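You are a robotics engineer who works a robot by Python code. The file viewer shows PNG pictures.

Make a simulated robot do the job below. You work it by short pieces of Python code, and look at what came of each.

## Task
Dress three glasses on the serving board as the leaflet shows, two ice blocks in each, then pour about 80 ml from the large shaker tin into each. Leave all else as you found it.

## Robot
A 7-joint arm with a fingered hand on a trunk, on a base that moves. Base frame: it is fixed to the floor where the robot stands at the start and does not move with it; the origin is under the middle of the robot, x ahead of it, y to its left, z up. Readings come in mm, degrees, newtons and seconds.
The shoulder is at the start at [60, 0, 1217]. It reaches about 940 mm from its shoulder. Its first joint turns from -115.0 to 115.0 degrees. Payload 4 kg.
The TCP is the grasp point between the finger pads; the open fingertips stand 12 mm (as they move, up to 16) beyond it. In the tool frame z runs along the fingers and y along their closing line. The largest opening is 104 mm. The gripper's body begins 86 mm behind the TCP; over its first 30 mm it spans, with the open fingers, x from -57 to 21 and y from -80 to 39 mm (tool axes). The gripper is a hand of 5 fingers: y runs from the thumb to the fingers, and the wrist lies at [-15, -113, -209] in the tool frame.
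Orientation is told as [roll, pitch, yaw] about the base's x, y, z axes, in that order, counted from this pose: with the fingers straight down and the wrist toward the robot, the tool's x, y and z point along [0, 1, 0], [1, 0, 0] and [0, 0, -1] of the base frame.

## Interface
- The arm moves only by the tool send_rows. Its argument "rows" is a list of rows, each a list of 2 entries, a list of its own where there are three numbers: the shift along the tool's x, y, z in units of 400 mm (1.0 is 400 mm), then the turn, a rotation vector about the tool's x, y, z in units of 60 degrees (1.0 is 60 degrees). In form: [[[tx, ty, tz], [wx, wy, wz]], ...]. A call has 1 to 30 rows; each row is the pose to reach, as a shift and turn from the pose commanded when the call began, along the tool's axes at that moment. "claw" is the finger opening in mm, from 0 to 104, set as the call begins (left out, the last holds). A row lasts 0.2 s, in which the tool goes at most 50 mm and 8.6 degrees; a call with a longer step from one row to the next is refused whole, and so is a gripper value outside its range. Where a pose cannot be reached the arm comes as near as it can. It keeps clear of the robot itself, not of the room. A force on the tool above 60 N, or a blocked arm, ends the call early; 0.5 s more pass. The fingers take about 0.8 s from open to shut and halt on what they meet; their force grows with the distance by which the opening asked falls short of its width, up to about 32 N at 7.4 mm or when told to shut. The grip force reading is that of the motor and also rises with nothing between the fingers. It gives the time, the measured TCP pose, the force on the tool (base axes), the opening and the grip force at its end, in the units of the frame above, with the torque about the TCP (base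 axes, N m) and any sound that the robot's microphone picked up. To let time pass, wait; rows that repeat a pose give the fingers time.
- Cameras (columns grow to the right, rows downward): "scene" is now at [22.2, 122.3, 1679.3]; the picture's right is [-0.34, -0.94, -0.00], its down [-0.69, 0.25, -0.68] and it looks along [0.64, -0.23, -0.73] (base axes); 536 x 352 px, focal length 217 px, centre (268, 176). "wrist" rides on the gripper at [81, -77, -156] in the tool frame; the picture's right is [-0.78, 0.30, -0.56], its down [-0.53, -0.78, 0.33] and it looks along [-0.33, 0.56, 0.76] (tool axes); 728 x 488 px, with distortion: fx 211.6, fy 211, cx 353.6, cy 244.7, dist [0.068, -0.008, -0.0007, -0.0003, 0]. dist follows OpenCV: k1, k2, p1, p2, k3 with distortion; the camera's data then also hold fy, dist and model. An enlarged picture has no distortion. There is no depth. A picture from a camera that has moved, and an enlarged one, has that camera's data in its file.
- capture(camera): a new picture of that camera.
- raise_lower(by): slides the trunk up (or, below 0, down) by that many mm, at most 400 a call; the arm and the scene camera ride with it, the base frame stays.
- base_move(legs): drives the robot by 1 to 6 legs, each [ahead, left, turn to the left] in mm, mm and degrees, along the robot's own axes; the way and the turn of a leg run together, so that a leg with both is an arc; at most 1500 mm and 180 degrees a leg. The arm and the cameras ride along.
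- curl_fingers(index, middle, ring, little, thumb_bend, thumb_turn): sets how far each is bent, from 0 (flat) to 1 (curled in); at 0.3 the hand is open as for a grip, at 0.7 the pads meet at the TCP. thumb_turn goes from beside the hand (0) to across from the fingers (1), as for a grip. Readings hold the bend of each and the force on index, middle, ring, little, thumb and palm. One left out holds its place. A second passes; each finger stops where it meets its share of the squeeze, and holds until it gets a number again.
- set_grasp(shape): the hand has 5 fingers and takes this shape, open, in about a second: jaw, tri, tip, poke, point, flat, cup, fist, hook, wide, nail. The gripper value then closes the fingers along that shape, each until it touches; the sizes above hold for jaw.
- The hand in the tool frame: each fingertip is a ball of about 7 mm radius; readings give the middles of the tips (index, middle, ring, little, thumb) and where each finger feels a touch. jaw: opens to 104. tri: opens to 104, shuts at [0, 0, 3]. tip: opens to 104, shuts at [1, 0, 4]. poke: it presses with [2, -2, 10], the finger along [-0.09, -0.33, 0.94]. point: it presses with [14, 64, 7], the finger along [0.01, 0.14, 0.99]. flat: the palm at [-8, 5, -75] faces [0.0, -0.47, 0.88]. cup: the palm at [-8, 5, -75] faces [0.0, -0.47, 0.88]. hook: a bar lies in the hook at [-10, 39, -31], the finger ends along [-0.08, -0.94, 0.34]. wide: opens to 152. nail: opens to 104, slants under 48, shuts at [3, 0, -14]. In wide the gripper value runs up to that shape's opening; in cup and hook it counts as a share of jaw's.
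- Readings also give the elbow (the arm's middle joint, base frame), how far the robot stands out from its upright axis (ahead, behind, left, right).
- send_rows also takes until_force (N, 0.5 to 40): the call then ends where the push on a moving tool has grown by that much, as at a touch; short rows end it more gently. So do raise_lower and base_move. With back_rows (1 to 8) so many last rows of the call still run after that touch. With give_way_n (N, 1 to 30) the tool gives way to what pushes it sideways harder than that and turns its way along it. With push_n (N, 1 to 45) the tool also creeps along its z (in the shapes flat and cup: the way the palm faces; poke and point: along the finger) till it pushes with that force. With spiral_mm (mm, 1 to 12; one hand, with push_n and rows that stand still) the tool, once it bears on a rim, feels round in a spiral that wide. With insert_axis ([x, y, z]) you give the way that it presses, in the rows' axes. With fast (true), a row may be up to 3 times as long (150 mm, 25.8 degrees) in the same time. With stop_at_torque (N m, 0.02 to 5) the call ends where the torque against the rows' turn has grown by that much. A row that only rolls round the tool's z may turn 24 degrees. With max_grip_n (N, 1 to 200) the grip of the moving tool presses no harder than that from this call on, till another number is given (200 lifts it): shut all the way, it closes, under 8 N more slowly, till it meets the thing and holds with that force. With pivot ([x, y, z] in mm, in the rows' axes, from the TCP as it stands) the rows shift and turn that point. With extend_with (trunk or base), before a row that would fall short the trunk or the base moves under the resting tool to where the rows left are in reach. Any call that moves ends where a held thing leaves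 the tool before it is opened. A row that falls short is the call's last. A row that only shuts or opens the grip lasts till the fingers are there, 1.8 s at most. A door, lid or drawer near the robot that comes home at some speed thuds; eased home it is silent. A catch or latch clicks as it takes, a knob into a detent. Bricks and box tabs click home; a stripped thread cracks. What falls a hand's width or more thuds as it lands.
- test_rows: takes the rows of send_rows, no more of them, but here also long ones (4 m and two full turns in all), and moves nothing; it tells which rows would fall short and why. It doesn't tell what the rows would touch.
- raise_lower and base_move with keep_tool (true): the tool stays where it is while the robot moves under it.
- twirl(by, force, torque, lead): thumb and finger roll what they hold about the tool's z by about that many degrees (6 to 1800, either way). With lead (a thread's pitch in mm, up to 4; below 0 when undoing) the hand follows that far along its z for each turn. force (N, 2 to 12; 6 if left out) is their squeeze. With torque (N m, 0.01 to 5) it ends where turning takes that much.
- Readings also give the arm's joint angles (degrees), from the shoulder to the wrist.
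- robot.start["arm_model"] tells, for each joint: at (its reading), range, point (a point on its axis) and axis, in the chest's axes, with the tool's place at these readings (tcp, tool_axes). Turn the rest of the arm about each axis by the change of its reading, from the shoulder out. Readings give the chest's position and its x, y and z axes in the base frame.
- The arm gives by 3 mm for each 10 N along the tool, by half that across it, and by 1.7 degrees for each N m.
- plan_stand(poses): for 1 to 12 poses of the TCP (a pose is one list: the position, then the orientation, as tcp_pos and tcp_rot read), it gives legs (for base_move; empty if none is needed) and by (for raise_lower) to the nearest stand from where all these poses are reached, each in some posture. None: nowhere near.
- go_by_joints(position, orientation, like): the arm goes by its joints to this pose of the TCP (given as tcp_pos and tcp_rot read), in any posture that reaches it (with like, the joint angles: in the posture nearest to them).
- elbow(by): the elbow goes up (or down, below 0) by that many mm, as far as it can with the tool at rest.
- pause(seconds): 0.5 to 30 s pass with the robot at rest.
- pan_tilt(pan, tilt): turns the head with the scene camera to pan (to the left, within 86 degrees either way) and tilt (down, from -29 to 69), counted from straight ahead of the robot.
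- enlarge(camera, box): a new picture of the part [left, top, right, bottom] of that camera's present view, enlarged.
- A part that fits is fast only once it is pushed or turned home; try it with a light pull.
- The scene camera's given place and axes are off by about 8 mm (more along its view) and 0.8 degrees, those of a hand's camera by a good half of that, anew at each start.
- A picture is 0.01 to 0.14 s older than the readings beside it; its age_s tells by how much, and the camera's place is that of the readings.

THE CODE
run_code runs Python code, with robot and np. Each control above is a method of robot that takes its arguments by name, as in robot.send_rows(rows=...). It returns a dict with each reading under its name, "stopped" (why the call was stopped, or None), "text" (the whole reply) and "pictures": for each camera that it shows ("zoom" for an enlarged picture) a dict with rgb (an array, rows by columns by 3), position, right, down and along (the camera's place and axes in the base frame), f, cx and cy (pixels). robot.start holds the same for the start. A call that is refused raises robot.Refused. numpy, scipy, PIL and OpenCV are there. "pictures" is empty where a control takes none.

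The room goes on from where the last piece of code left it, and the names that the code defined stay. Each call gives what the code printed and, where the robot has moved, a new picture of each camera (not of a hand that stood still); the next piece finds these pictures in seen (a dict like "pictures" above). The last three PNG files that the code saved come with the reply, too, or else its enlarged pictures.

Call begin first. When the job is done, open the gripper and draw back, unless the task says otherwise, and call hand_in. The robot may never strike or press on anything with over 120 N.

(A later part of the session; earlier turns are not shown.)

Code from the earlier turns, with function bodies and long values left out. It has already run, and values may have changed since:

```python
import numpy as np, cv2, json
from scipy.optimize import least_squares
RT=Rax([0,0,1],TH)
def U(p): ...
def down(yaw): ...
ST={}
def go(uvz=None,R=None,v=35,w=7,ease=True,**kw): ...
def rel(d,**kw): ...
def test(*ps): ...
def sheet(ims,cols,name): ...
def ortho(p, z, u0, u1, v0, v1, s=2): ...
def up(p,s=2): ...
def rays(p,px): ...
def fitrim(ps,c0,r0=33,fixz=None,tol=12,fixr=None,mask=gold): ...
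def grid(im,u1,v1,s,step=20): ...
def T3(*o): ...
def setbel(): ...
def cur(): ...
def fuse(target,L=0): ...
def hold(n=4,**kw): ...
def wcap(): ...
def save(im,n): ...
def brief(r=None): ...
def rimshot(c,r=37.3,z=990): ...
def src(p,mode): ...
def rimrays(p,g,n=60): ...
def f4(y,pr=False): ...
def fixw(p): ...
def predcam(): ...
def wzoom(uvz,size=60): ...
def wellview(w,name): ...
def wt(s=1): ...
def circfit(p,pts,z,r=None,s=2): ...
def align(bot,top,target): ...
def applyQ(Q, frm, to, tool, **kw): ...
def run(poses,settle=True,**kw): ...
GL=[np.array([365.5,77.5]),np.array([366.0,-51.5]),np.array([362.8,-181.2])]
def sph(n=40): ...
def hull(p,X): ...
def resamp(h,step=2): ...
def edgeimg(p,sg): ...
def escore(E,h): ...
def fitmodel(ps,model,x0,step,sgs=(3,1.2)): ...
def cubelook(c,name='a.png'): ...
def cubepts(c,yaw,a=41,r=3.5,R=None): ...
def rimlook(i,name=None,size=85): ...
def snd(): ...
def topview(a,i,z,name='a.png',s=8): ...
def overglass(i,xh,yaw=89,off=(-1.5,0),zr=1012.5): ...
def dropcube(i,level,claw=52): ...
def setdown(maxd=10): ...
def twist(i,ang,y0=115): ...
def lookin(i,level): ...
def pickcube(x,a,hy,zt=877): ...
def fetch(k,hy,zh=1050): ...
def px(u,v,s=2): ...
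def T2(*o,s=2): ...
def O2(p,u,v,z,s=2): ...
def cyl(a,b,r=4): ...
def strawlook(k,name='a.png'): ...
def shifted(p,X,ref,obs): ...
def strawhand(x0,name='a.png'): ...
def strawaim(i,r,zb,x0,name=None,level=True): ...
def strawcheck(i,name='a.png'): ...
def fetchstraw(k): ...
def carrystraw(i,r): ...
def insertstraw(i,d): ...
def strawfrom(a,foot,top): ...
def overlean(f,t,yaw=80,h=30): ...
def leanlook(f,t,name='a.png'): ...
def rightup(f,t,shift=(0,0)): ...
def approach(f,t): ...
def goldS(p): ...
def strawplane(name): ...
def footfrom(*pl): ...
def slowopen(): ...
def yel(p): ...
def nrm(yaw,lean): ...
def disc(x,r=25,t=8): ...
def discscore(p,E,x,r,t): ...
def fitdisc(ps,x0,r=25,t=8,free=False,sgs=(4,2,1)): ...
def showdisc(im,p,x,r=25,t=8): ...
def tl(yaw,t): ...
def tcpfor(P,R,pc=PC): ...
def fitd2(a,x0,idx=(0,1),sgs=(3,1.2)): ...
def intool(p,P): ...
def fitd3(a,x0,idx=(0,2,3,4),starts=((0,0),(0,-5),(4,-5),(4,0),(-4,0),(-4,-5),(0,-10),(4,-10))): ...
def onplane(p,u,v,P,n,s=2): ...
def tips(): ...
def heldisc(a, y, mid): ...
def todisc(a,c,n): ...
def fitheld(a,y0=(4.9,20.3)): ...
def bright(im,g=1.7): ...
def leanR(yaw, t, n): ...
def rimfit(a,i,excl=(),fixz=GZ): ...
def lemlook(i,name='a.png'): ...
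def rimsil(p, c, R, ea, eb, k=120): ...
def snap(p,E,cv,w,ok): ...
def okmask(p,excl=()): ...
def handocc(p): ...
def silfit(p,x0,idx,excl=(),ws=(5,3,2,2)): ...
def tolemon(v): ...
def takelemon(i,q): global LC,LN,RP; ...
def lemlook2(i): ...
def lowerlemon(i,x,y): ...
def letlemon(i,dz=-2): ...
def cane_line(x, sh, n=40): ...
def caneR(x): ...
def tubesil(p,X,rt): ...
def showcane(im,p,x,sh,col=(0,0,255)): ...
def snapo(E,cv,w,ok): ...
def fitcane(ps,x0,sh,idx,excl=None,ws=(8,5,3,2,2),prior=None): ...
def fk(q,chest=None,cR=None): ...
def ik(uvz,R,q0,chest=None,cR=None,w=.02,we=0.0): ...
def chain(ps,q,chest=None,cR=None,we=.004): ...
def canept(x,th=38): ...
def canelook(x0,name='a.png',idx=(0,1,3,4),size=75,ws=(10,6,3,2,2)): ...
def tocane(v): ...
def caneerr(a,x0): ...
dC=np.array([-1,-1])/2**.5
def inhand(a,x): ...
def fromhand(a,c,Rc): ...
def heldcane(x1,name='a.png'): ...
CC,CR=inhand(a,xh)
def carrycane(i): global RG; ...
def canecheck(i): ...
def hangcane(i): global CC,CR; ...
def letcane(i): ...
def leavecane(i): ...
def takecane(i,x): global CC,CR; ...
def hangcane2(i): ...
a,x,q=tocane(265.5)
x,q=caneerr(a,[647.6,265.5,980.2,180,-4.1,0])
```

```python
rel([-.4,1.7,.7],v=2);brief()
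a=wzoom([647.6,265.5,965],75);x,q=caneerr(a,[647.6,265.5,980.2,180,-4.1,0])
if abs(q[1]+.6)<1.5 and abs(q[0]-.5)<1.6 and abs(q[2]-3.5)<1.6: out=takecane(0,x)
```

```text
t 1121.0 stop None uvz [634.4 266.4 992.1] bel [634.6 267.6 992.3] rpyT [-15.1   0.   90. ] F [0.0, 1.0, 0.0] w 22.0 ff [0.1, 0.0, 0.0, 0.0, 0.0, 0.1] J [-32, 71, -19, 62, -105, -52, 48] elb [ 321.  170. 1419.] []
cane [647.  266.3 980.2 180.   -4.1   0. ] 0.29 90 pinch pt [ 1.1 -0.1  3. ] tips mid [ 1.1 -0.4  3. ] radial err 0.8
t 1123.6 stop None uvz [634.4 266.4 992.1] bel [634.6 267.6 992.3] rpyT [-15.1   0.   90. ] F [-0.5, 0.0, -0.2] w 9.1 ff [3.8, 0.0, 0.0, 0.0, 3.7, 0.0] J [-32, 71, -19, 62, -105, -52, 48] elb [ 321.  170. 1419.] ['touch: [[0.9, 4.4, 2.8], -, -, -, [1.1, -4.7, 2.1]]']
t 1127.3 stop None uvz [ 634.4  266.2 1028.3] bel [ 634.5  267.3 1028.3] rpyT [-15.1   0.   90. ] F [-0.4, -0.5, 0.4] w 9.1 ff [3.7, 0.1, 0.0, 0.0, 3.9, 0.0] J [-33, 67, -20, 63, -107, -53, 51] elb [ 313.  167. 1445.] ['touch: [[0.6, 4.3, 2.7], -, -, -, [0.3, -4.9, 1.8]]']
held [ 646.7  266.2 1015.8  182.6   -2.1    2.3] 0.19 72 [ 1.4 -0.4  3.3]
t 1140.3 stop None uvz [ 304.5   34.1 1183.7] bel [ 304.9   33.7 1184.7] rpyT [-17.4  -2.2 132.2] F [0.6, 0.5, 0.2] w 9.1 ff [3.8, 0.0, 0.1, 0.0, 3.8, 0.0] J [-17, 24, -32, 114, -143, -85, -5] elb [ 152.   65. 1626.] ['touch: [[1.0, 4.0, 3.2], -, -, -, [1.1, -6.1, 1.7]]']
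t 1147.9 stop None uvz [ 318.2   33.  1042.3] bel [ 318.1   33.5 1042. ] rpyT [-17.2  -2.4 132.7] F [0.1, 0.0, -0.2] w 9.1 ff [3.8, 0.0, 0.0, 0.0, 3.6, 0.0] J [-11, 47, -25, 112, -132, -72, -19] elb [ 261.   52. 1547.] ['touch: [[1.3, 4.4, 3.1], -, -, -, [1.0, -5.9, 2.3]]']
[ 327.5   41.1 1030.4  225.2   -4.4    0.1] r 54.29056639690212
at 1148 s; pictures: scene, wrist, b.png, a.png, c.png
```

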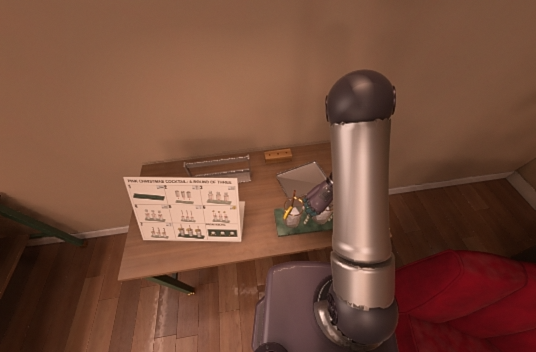

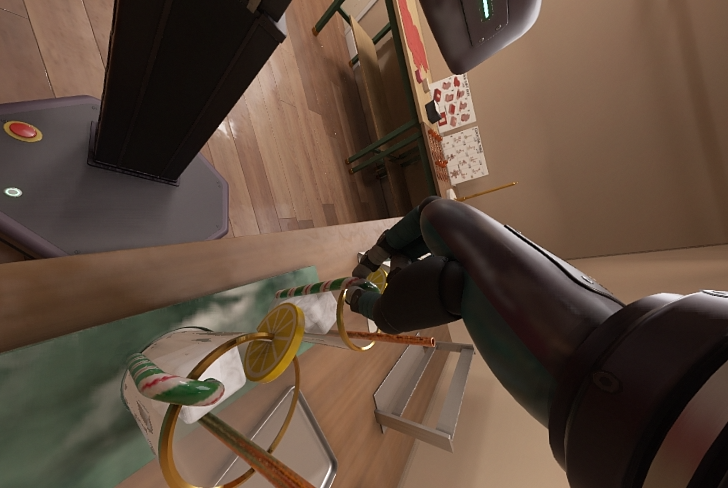

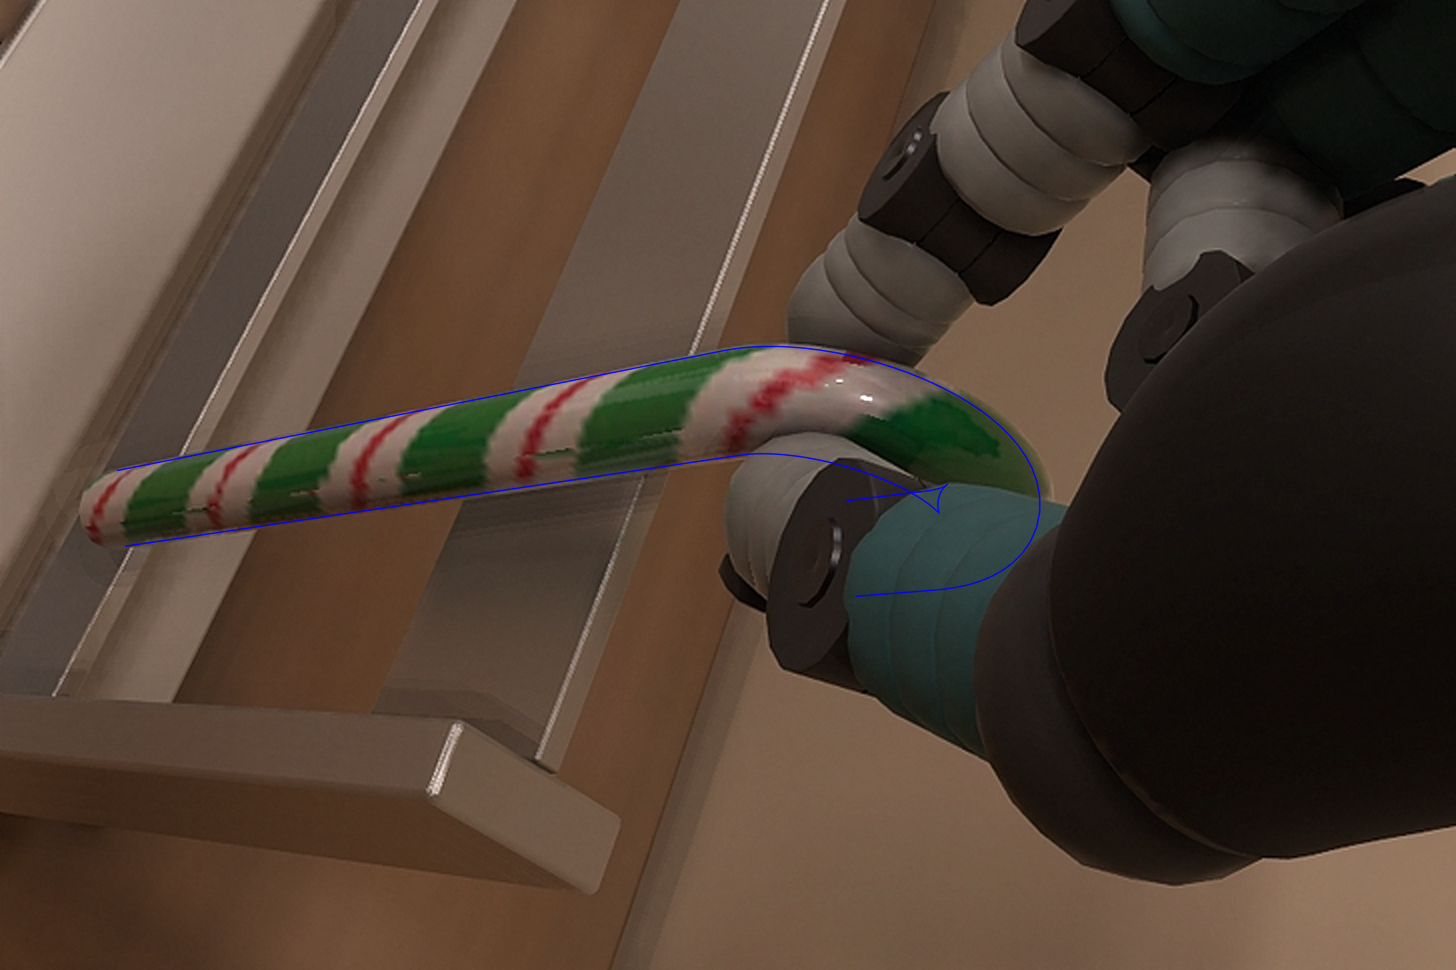

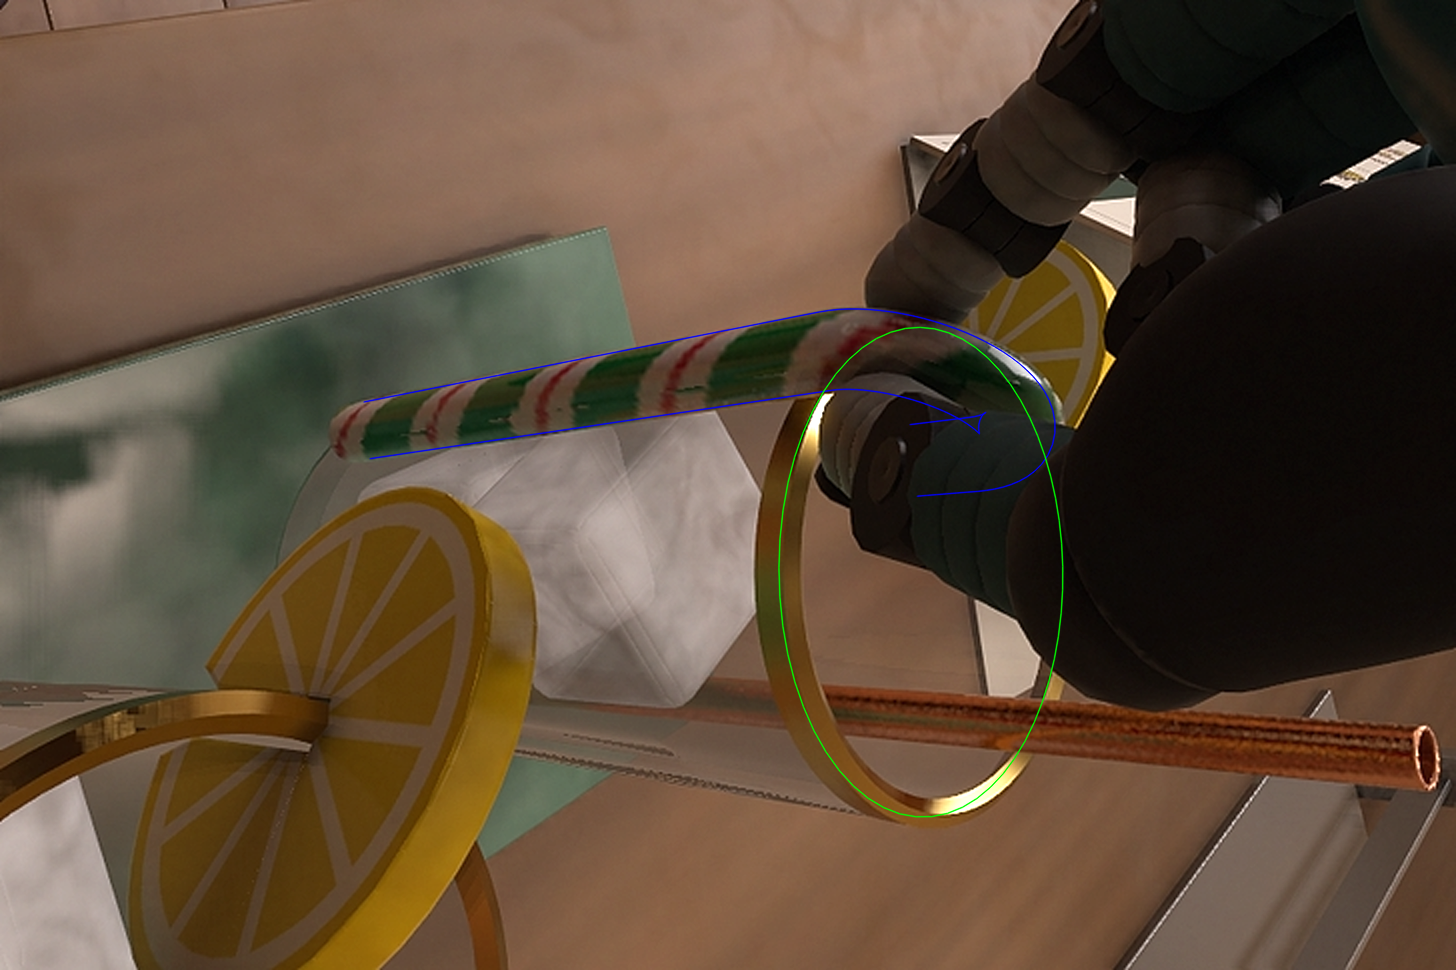

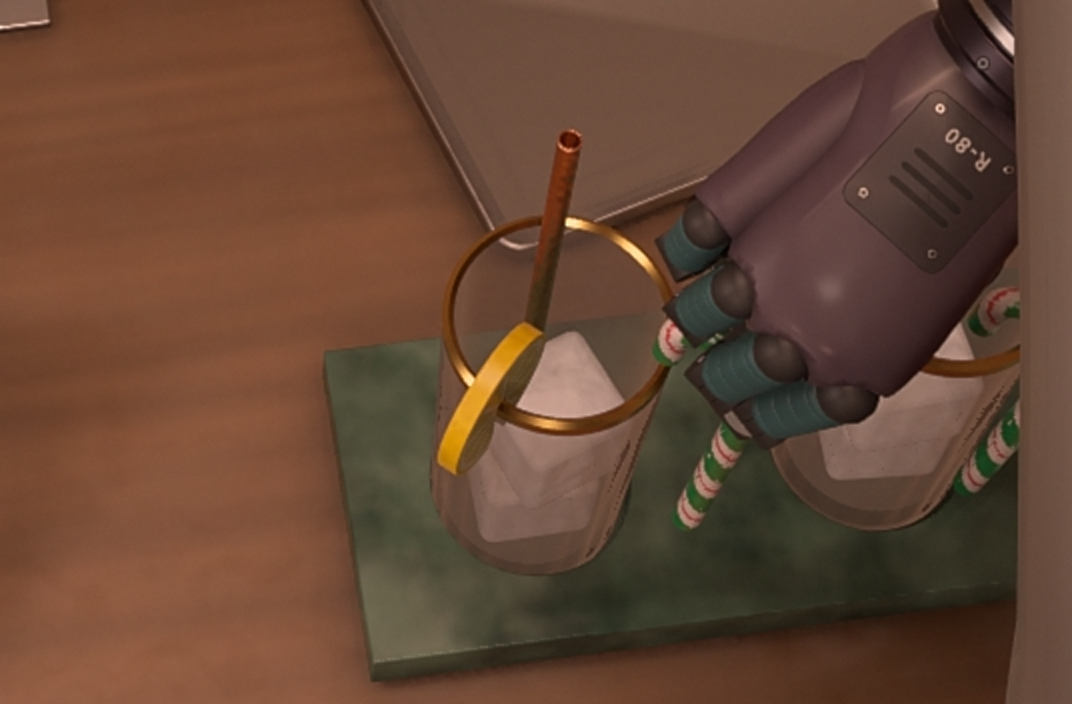

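```python
a,x=hangcane2(0)
```

```text
t 1149.8 stop None uvz [ 329.4   45.5 1027.7] bel [ 329.4   45.  1028.1] rpyT [-16.1  -2.2 132.7] F [0.5, 0.1, -0.6] w 9.1 ff [3.7, 0.1, 0.0, 0.0, 3.7, 0.0] J [-13, 49, -24, 110, -131, -70, -17] elb [ 271.   57. 1536.] ['touch: [[1.0, 4.1, 3.0], -, -, -, [1.5, -5.9, 2.4]]']
t 1152.4 stop None uvz [ 329.    43.9 1007.4] bel [ 329.4   44.7 1007.3] rpyT [-15.7  -2.3 132.4] F [-1.0, 0.4, -0.9] w 9.1 ff [3.7, 0.0, 0.0, 0.0, 3.7, 0.1] J [-12, 52, -23, 109, -129, -68, -18] elb [ 285.   55. 1520.] ['touch: [[1.2, 3.4, 3.5], -, -, -, [1.0, -6.6, 1.1]]']
t 1153.6 stop None uvz [ 329.7   43.6 1004. ] bel [ 329.4   44.5 1004. ] rpyT [-15.7  -2.3 132.4] F [0.3, 0.4, 0.5] w 9.1 ff [3.7, 0.1, 0.0, 0.1, 3.8, 0.1] J [-12, 53, -22, 109, -129, -68, -18] elb [ 285.   55. 1519.] ['touch: [[1.3, 3.0, 3.1], -, -, -, [1.2, -5.8, 1.5]]']
[ 0.1 -0.  -0. ]
[338.7  51.9 992.  225.   -2.9   0.1] r 38.78213900399846
at 1155 s; pictures: scene, wrist, a.png, c.png
```

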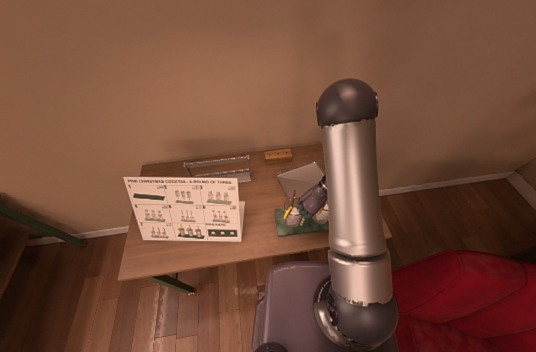

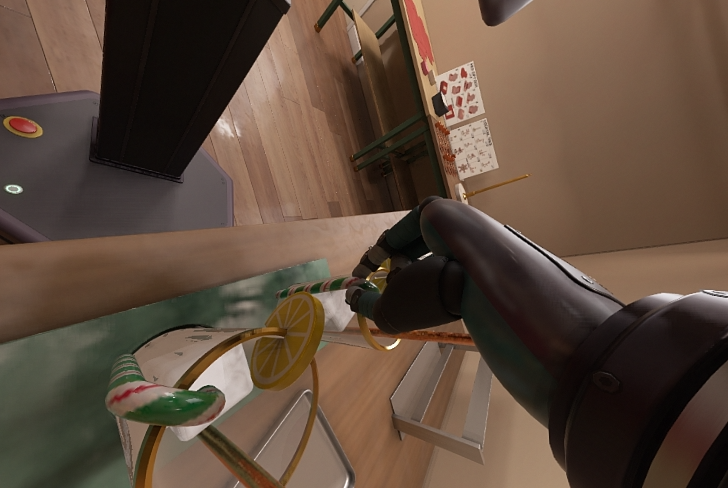

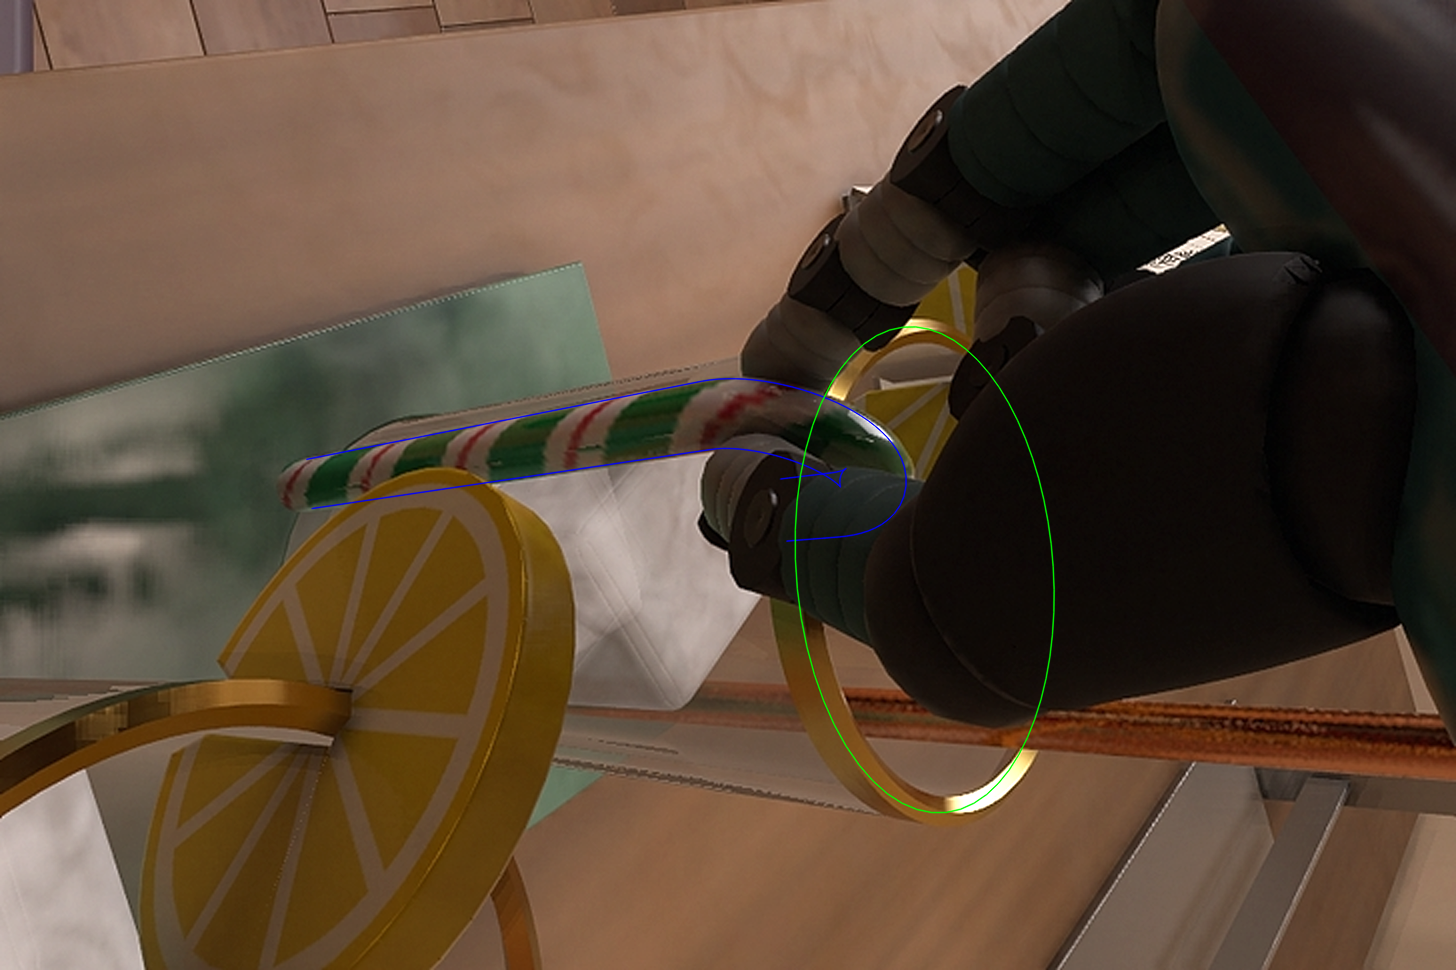

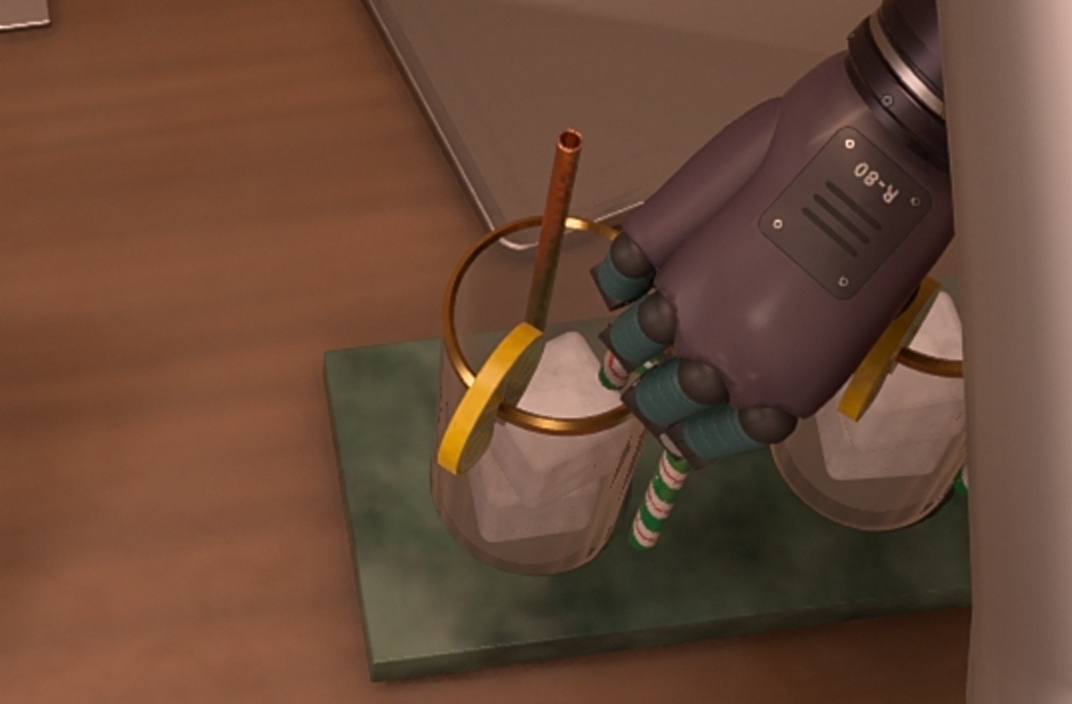

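```python
rel([.3,.8,-1],v=1);a=letcane(0)
leavecane(0)
TV=[];ims=[]
for i in range(3):
    go([*(GL[i]+[85,77]),1130],down(90),v=30,w=5);a=wzoom([*GL[i],985],115);TV.append(a);c=GL[i]
    im=bright(ortho(a,1000,c[0]-70,c[0]+70,c[1]-70,c[1]+70,3.5)[0],1.4);ims.append(im)
sheet(ims,3,'b.png');brief()
```

```text
[1.4, 0.0, 0.0, 0.0, 1.2, 0.0] 5.5
[0.0, 0.0, 0.1, 0.0, 0.0, 0.1] 12.3
t 1163.1 stop None uvz [ 330.1   46.  1004. ] bel [ 329.6   45.2 1003.4] rpyT [-15.7  -2.3 132.4] F [1.0, 0.4, 1.0] w 26.4 ff [0.0, 0.0, 0.0, 0.0, 0.0, 0.0] J [-12, 53, -22, 109, -129, -68, -18] elb [ 286.   55. 1517.] []
hung [339.8  53.4 991.  222.4  -3.5   1.3] 0.1887128433205482 152
t 1178.9 stop None uvz [ 445.8 -106.1 1131. ] bel [ 446.6 -105.4 1130.2] rpyT [ 0.   0.1 90. ] F [0.1, 0.4, -0.3] w 26.4 ff [0.0, 0.0, 0.0, 0.0, 0.0, 0.0] J [-3, 51, -34, 81, -127, -88, 32] elb [ 274.   12. 1528.] []
at 1179 s; pictures: scene, wrist, a.png, c.png, b.png
```

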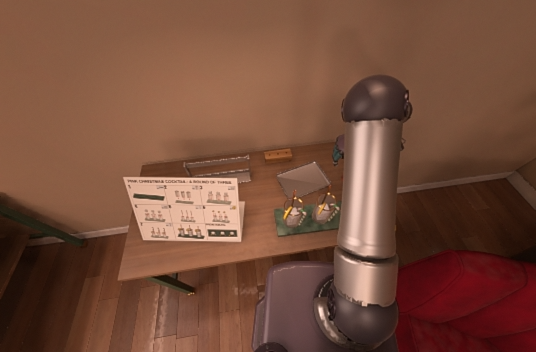

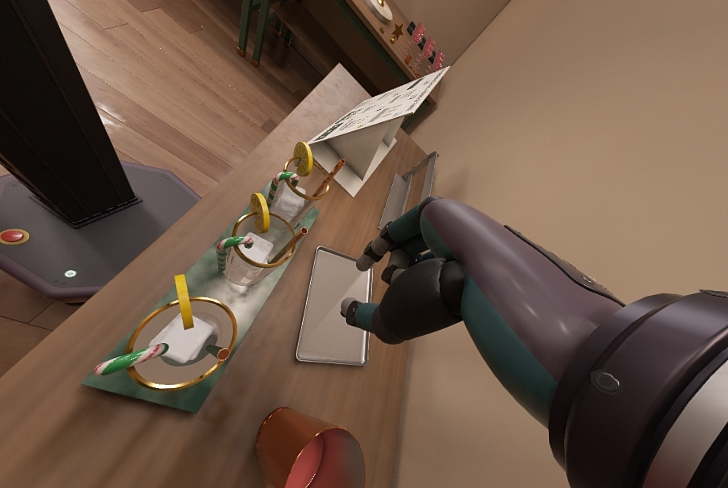

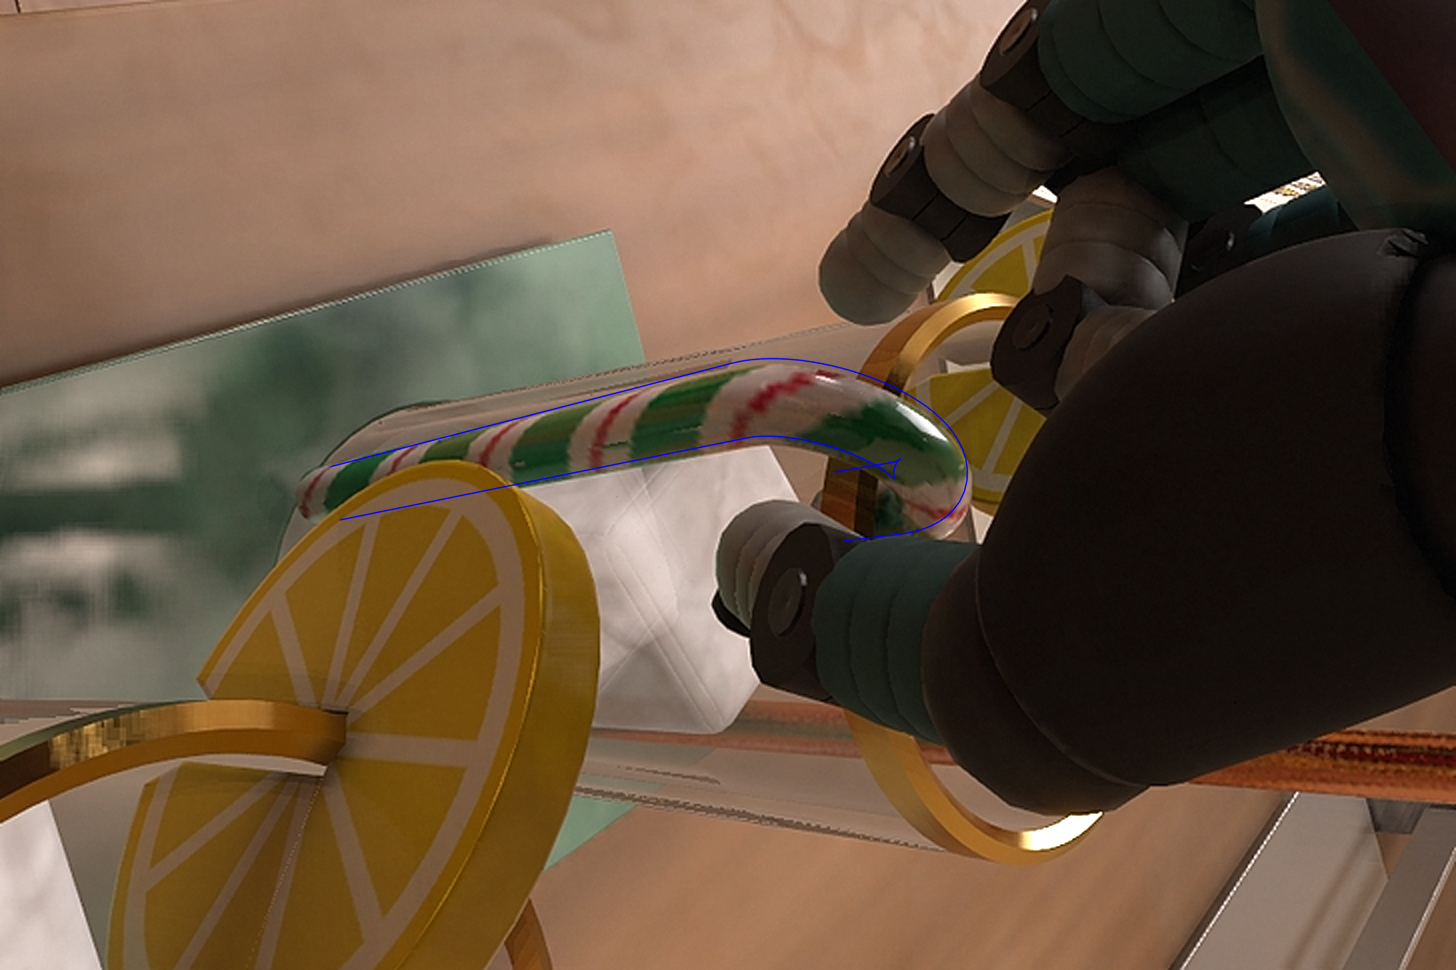

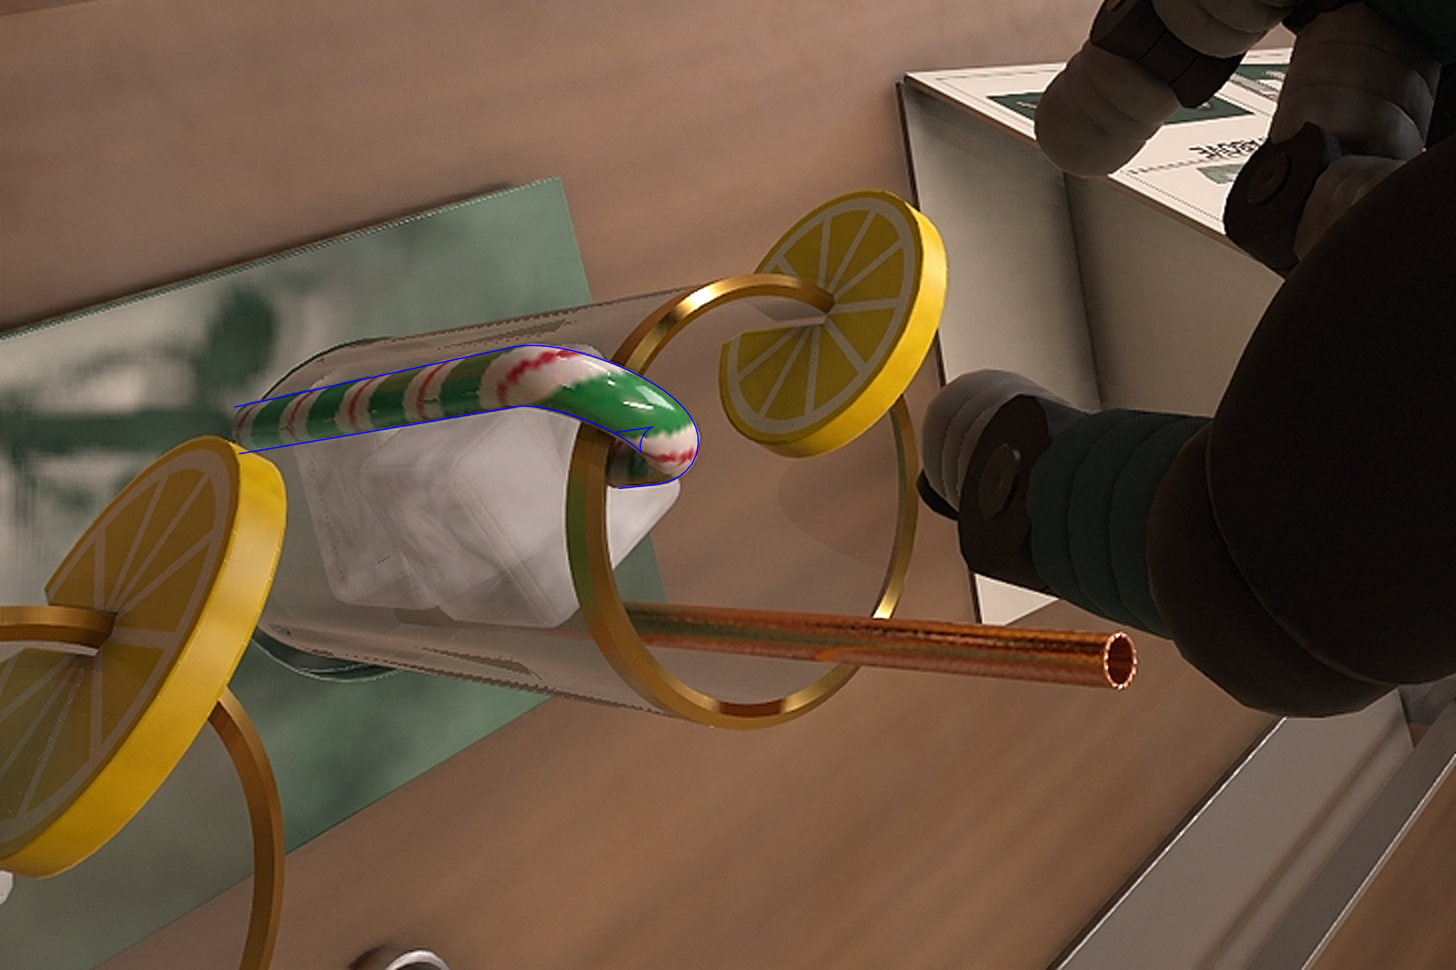

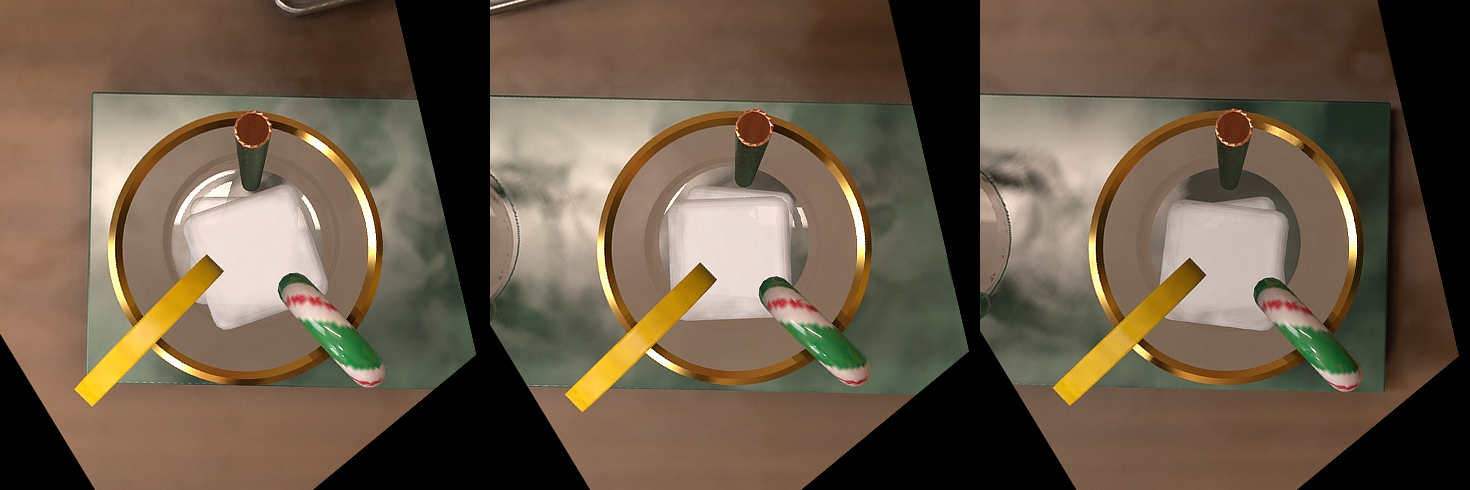

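```python
TN=[]
for P,R in (([560,-150,1130],down(80)),([610,-178,1130],down(80)),([520,-290,1130],down(30))):
    print(test((P,R)).split('\n')[0]);go(P,R,v=30,w=5);brief();a=wzoom([550,-255,960],120);TN.append(a);print(U(a['position']))
for a,n in zip(TN,'abc'): save(bright(up(a),1.3),n+'.png')
```

```text
every row is in reach
t 1181.3 stop None uvz [ 558.3 -148.8 1129.8] bel [ 559.6 -149.7 1130. ] rpyT [ 0.2 -0.1 80.1] F [-0.2, 0.5, -0.8] w 26.4 ff [0.1, 0.0, 0.0, 0.0, 0.0, 0.0] J [4, 65, -32, 50, -119, -93, 52] elb [ 313.  -37. 1455.] []
[ 465.5 -211.5 1275.2]
every row is in reach
t 1184.1 stop None uvz [ 610.5 -178.5 1129.6] bel [ 610.1 -178.1 1129.9] rpyT [ 0.1 -0.1 80.1] F [0.5, 0.4, -0.1] w 26.4 ff [0.0, 0.0, 0.0, 0.1, 0.1, 0.0] J [13, 80, -31, 16, -116, -101, 67] elb [ 316.  -94. 1366.] []
[ 517.1 -240.7 1275.3]
every row is in reach
t 1189.0 stop None uvz [ 520.2 -290.4 1128.5] bel [ 520.  -290.1 1129.7] rpyT [ 0.3  0.  30.1] F [-0.3, -0.2, -0.3] w 26.4 ff [0.0, 0.1, 0.0, 0.0, 0.0, 0.0] J [13, 60, -36, 63, -107, -73, 74] elb [ 278.  -75. 1483.] []
[ 413.2 -258.4 1275. ]
at 1189 s; pictures: scene, wrist, a.png, b.png, c.png
```

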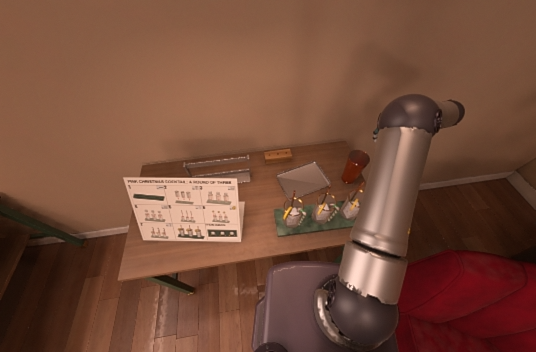

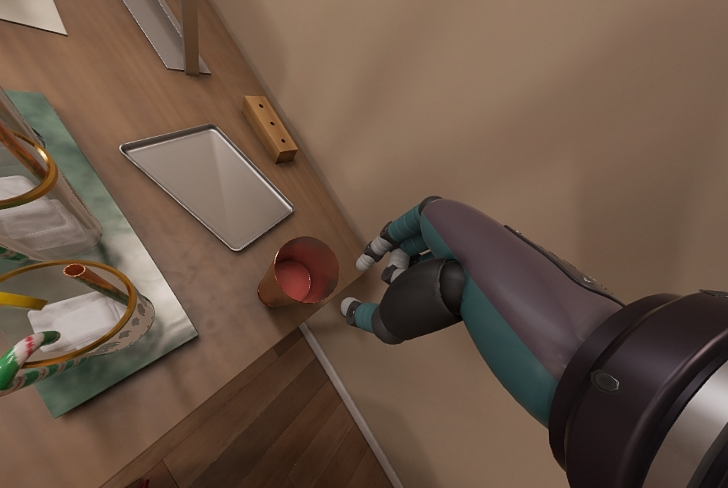

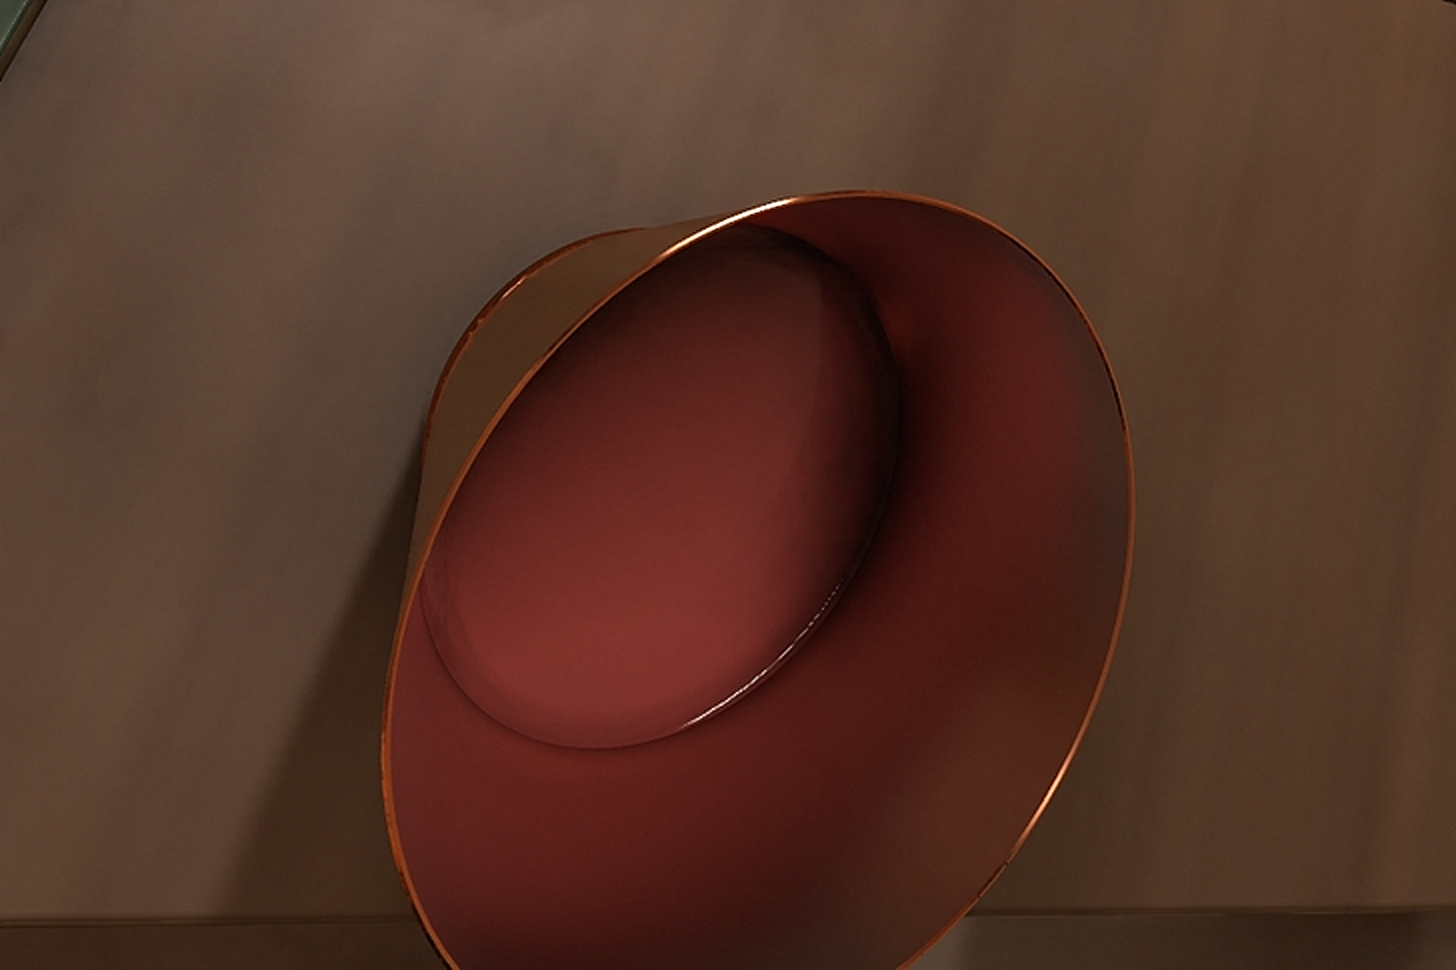

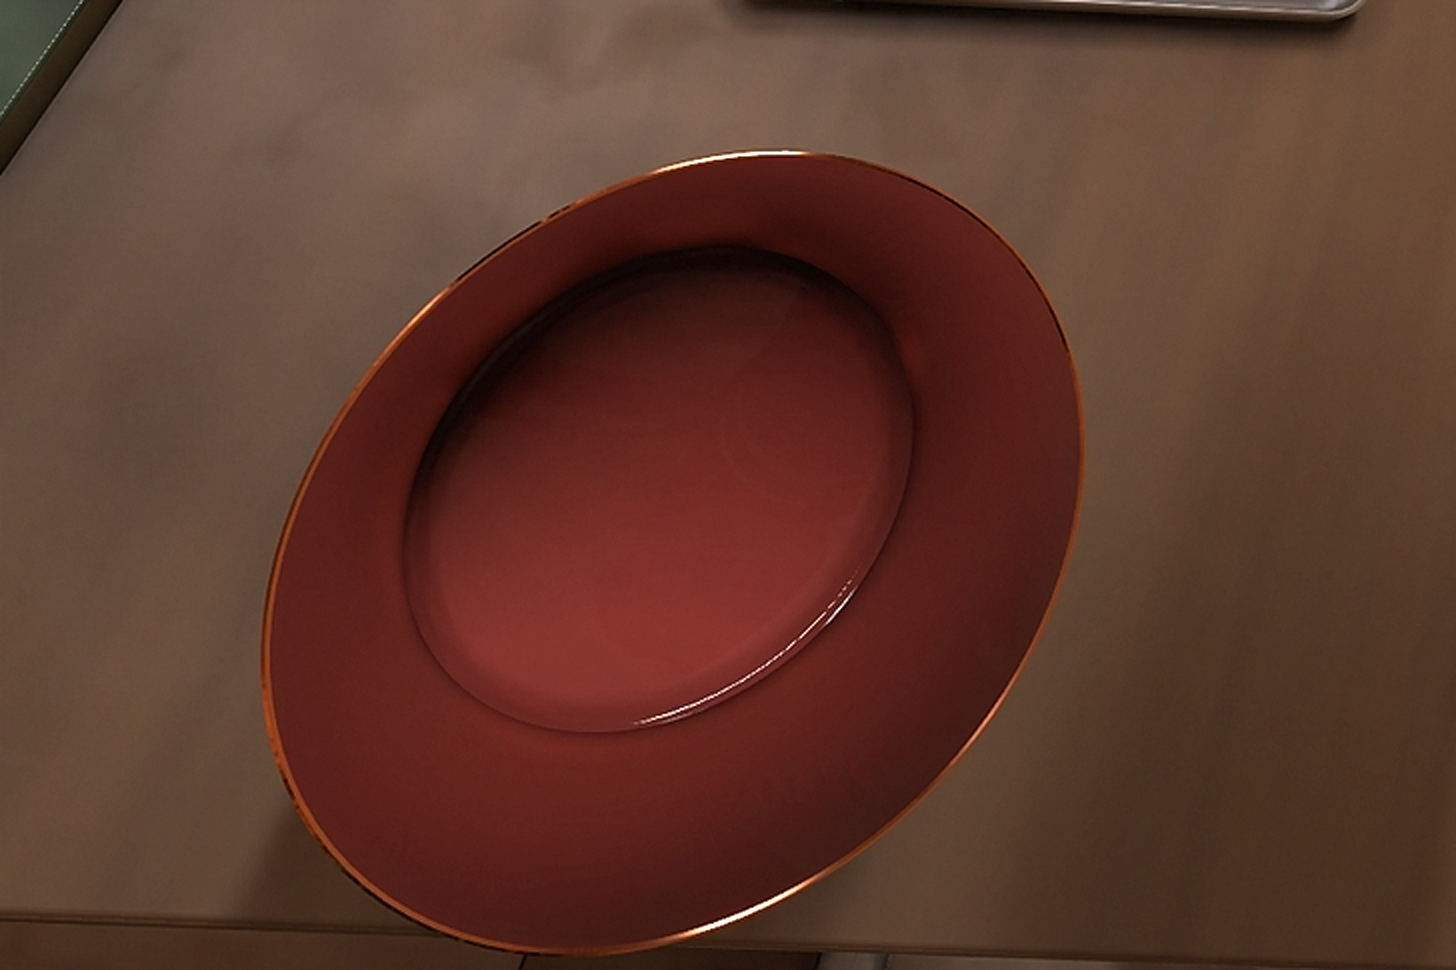

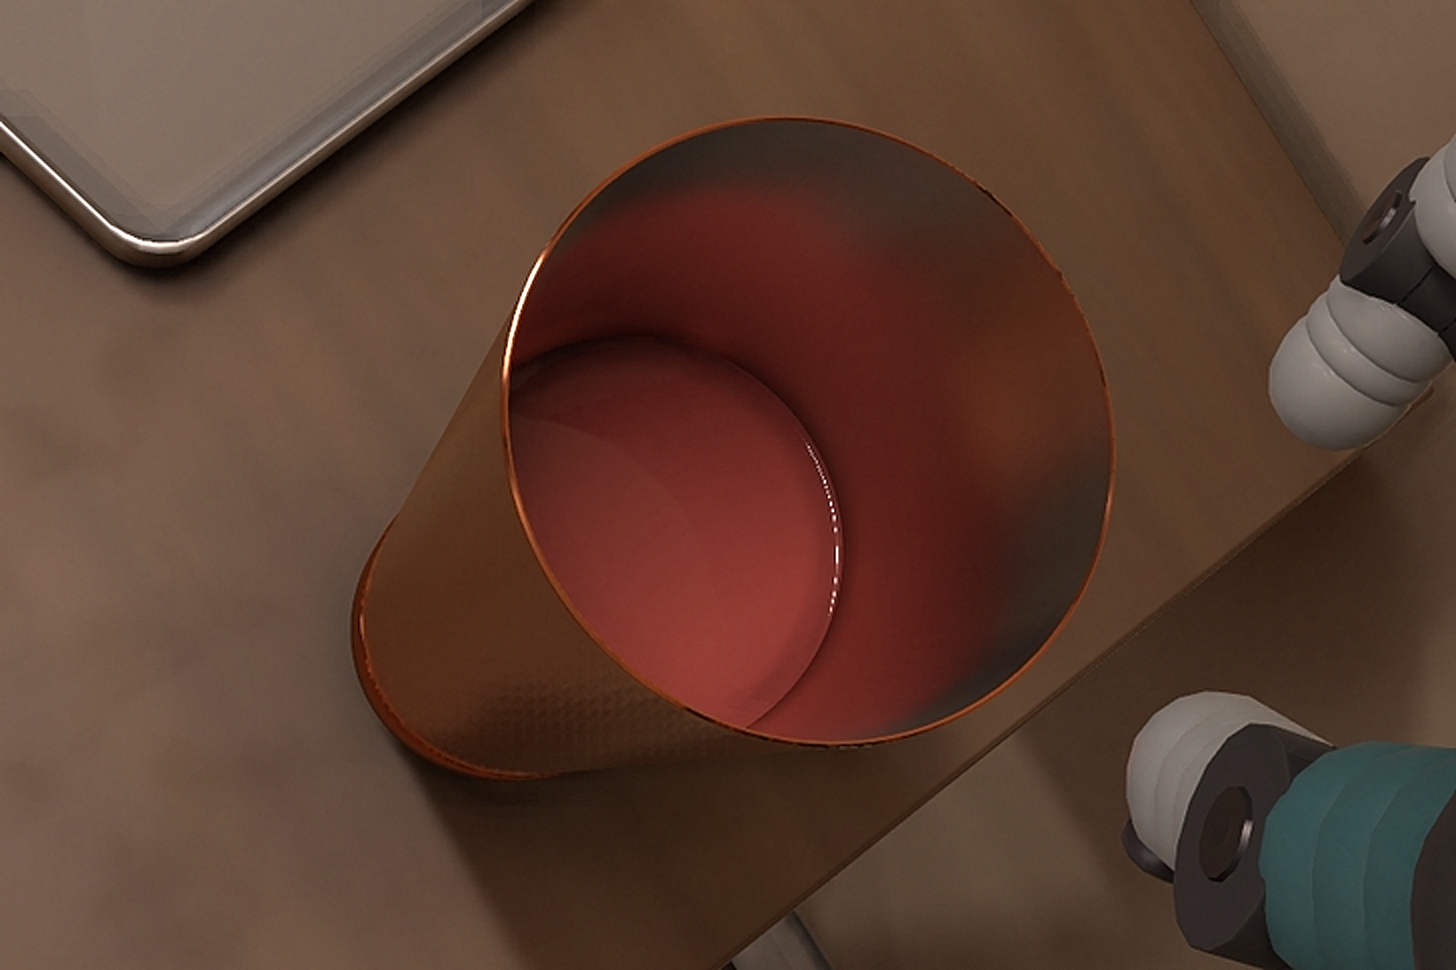

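```python
def circle_fit(obs,x0,fix={}):
    idx=[k for k in range(4) if k not in fix];x=np.array(x0,float)
    for k,v in fix.items(): x[k]=v
    ob=[]
    for p,pts in obs:
        o,d=rays(p,[px(*q) for q in pts]);ob.append((U(o),U(d)))
    def res(y):
        z=x.copy();z[idx]=y;r=[]
        for o,d in ob:
            X=o+d*((z[2]-o[2])/d[:,2])[:,None];w=X[:,:2]-z[:2];n=np.linalg.norm(w,axis=1);k=(d[:,:2]*w/n[:,None]).sum(1)/d[:,2];r.append((n-z[3])/np.sqrt(1+k*k))
        return np.concatenate(r)
    o=least_squares(res,x[idx],loss='soft_l1',f_scale=.5);x[idx]=o.x;return np.round(x,2),np.round(np.std(o.fun),2)
rimP=[[(870,191),(1000,233),(1095,350),(1133,490),(1110,660),(1040,820),(930,948),(440,950),(390,850),(385,700),(430,545),(520,392),(660,258),(770,204)],
[(790,151),(940,190),(1050,305),(1084,450),(1050,610),(960,755),(800,888),(600,954),(450,936),(330,862),(263,670),(300,490),(430,302),(600,192)],
[(780,117),(900,139),(1010,210),(1090,330),(1115,460),(1080,595),(980,705),(840,746),(700,718),(580,622),(510,480),(505,370),(560,228),(660,146)]]
liqP=[[(423,600),(450,675),(520,733),(600,749),(700,727),(790,660),(865,550),(899,430),(880,320),(820,250),(750,225)],
[(403,550),(425,645),(500,715),(590,733),(700,710),(810,640),(880,550),(914,430),(890,330),(820,268),(720,246),(600,275),(500,345),(430,450)],
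[(520,365),(580,340),(650,335),(720,360),(790,415),(835,490),(843,560),(820,645),(750,725)]]
basP=[(TN[0],[(425,450),(440,385),(480,320),(540,262),(610,230)]),(TN[2],[(385,535),(358,580),(351,630),(375,700),(420,750),(480,777),(540,779)])]
np.set_printoptions(precision=2,suppress=True)
rim,e=circle_fit(list(zip(TN,rimP)),[550,-255,1020,46]);print('rim',rim,e)
print('liq',circle_fit(list(zip(TN,liqP)),[550,-255,930,38]),circle_fit(list(zip(TN,liqP)),[550,-255,930,38],{0:rim[0],1:rim[1]}))
print('base',circle_fit(basP,[550,-255,850,32],{0:rim[0],1:rim[1]}))
for k in range(3): print(circle_fit([(TN[k],rimP[k])],rim,{2:rim[2]}))
```

```text
rim [ 548.68 -255.55 1012.19   46.21] 0.53
liq (array([ 549.35, -255.54,  924.21,   37.92]), np.float64(0.55)) (array([ 548.68, -255.55,  926.59,   37.56]), np.float64(0.61))
base (array([ 548.68, -255.55,  844.98,   31.43]), np.float64(0.89))
(array([ 549.59, -255.84, 1012.19,   46.36]), np.float64(0.35))
(array([ 548.35, -255.07, 1012.19,   46.25]), np.float64(0.14))
(array([ 548.36, -255.87, 1012.19,   46.23]), np.float64(0.13))
at 1189 s; pictures: none, as the robot has not moved
```

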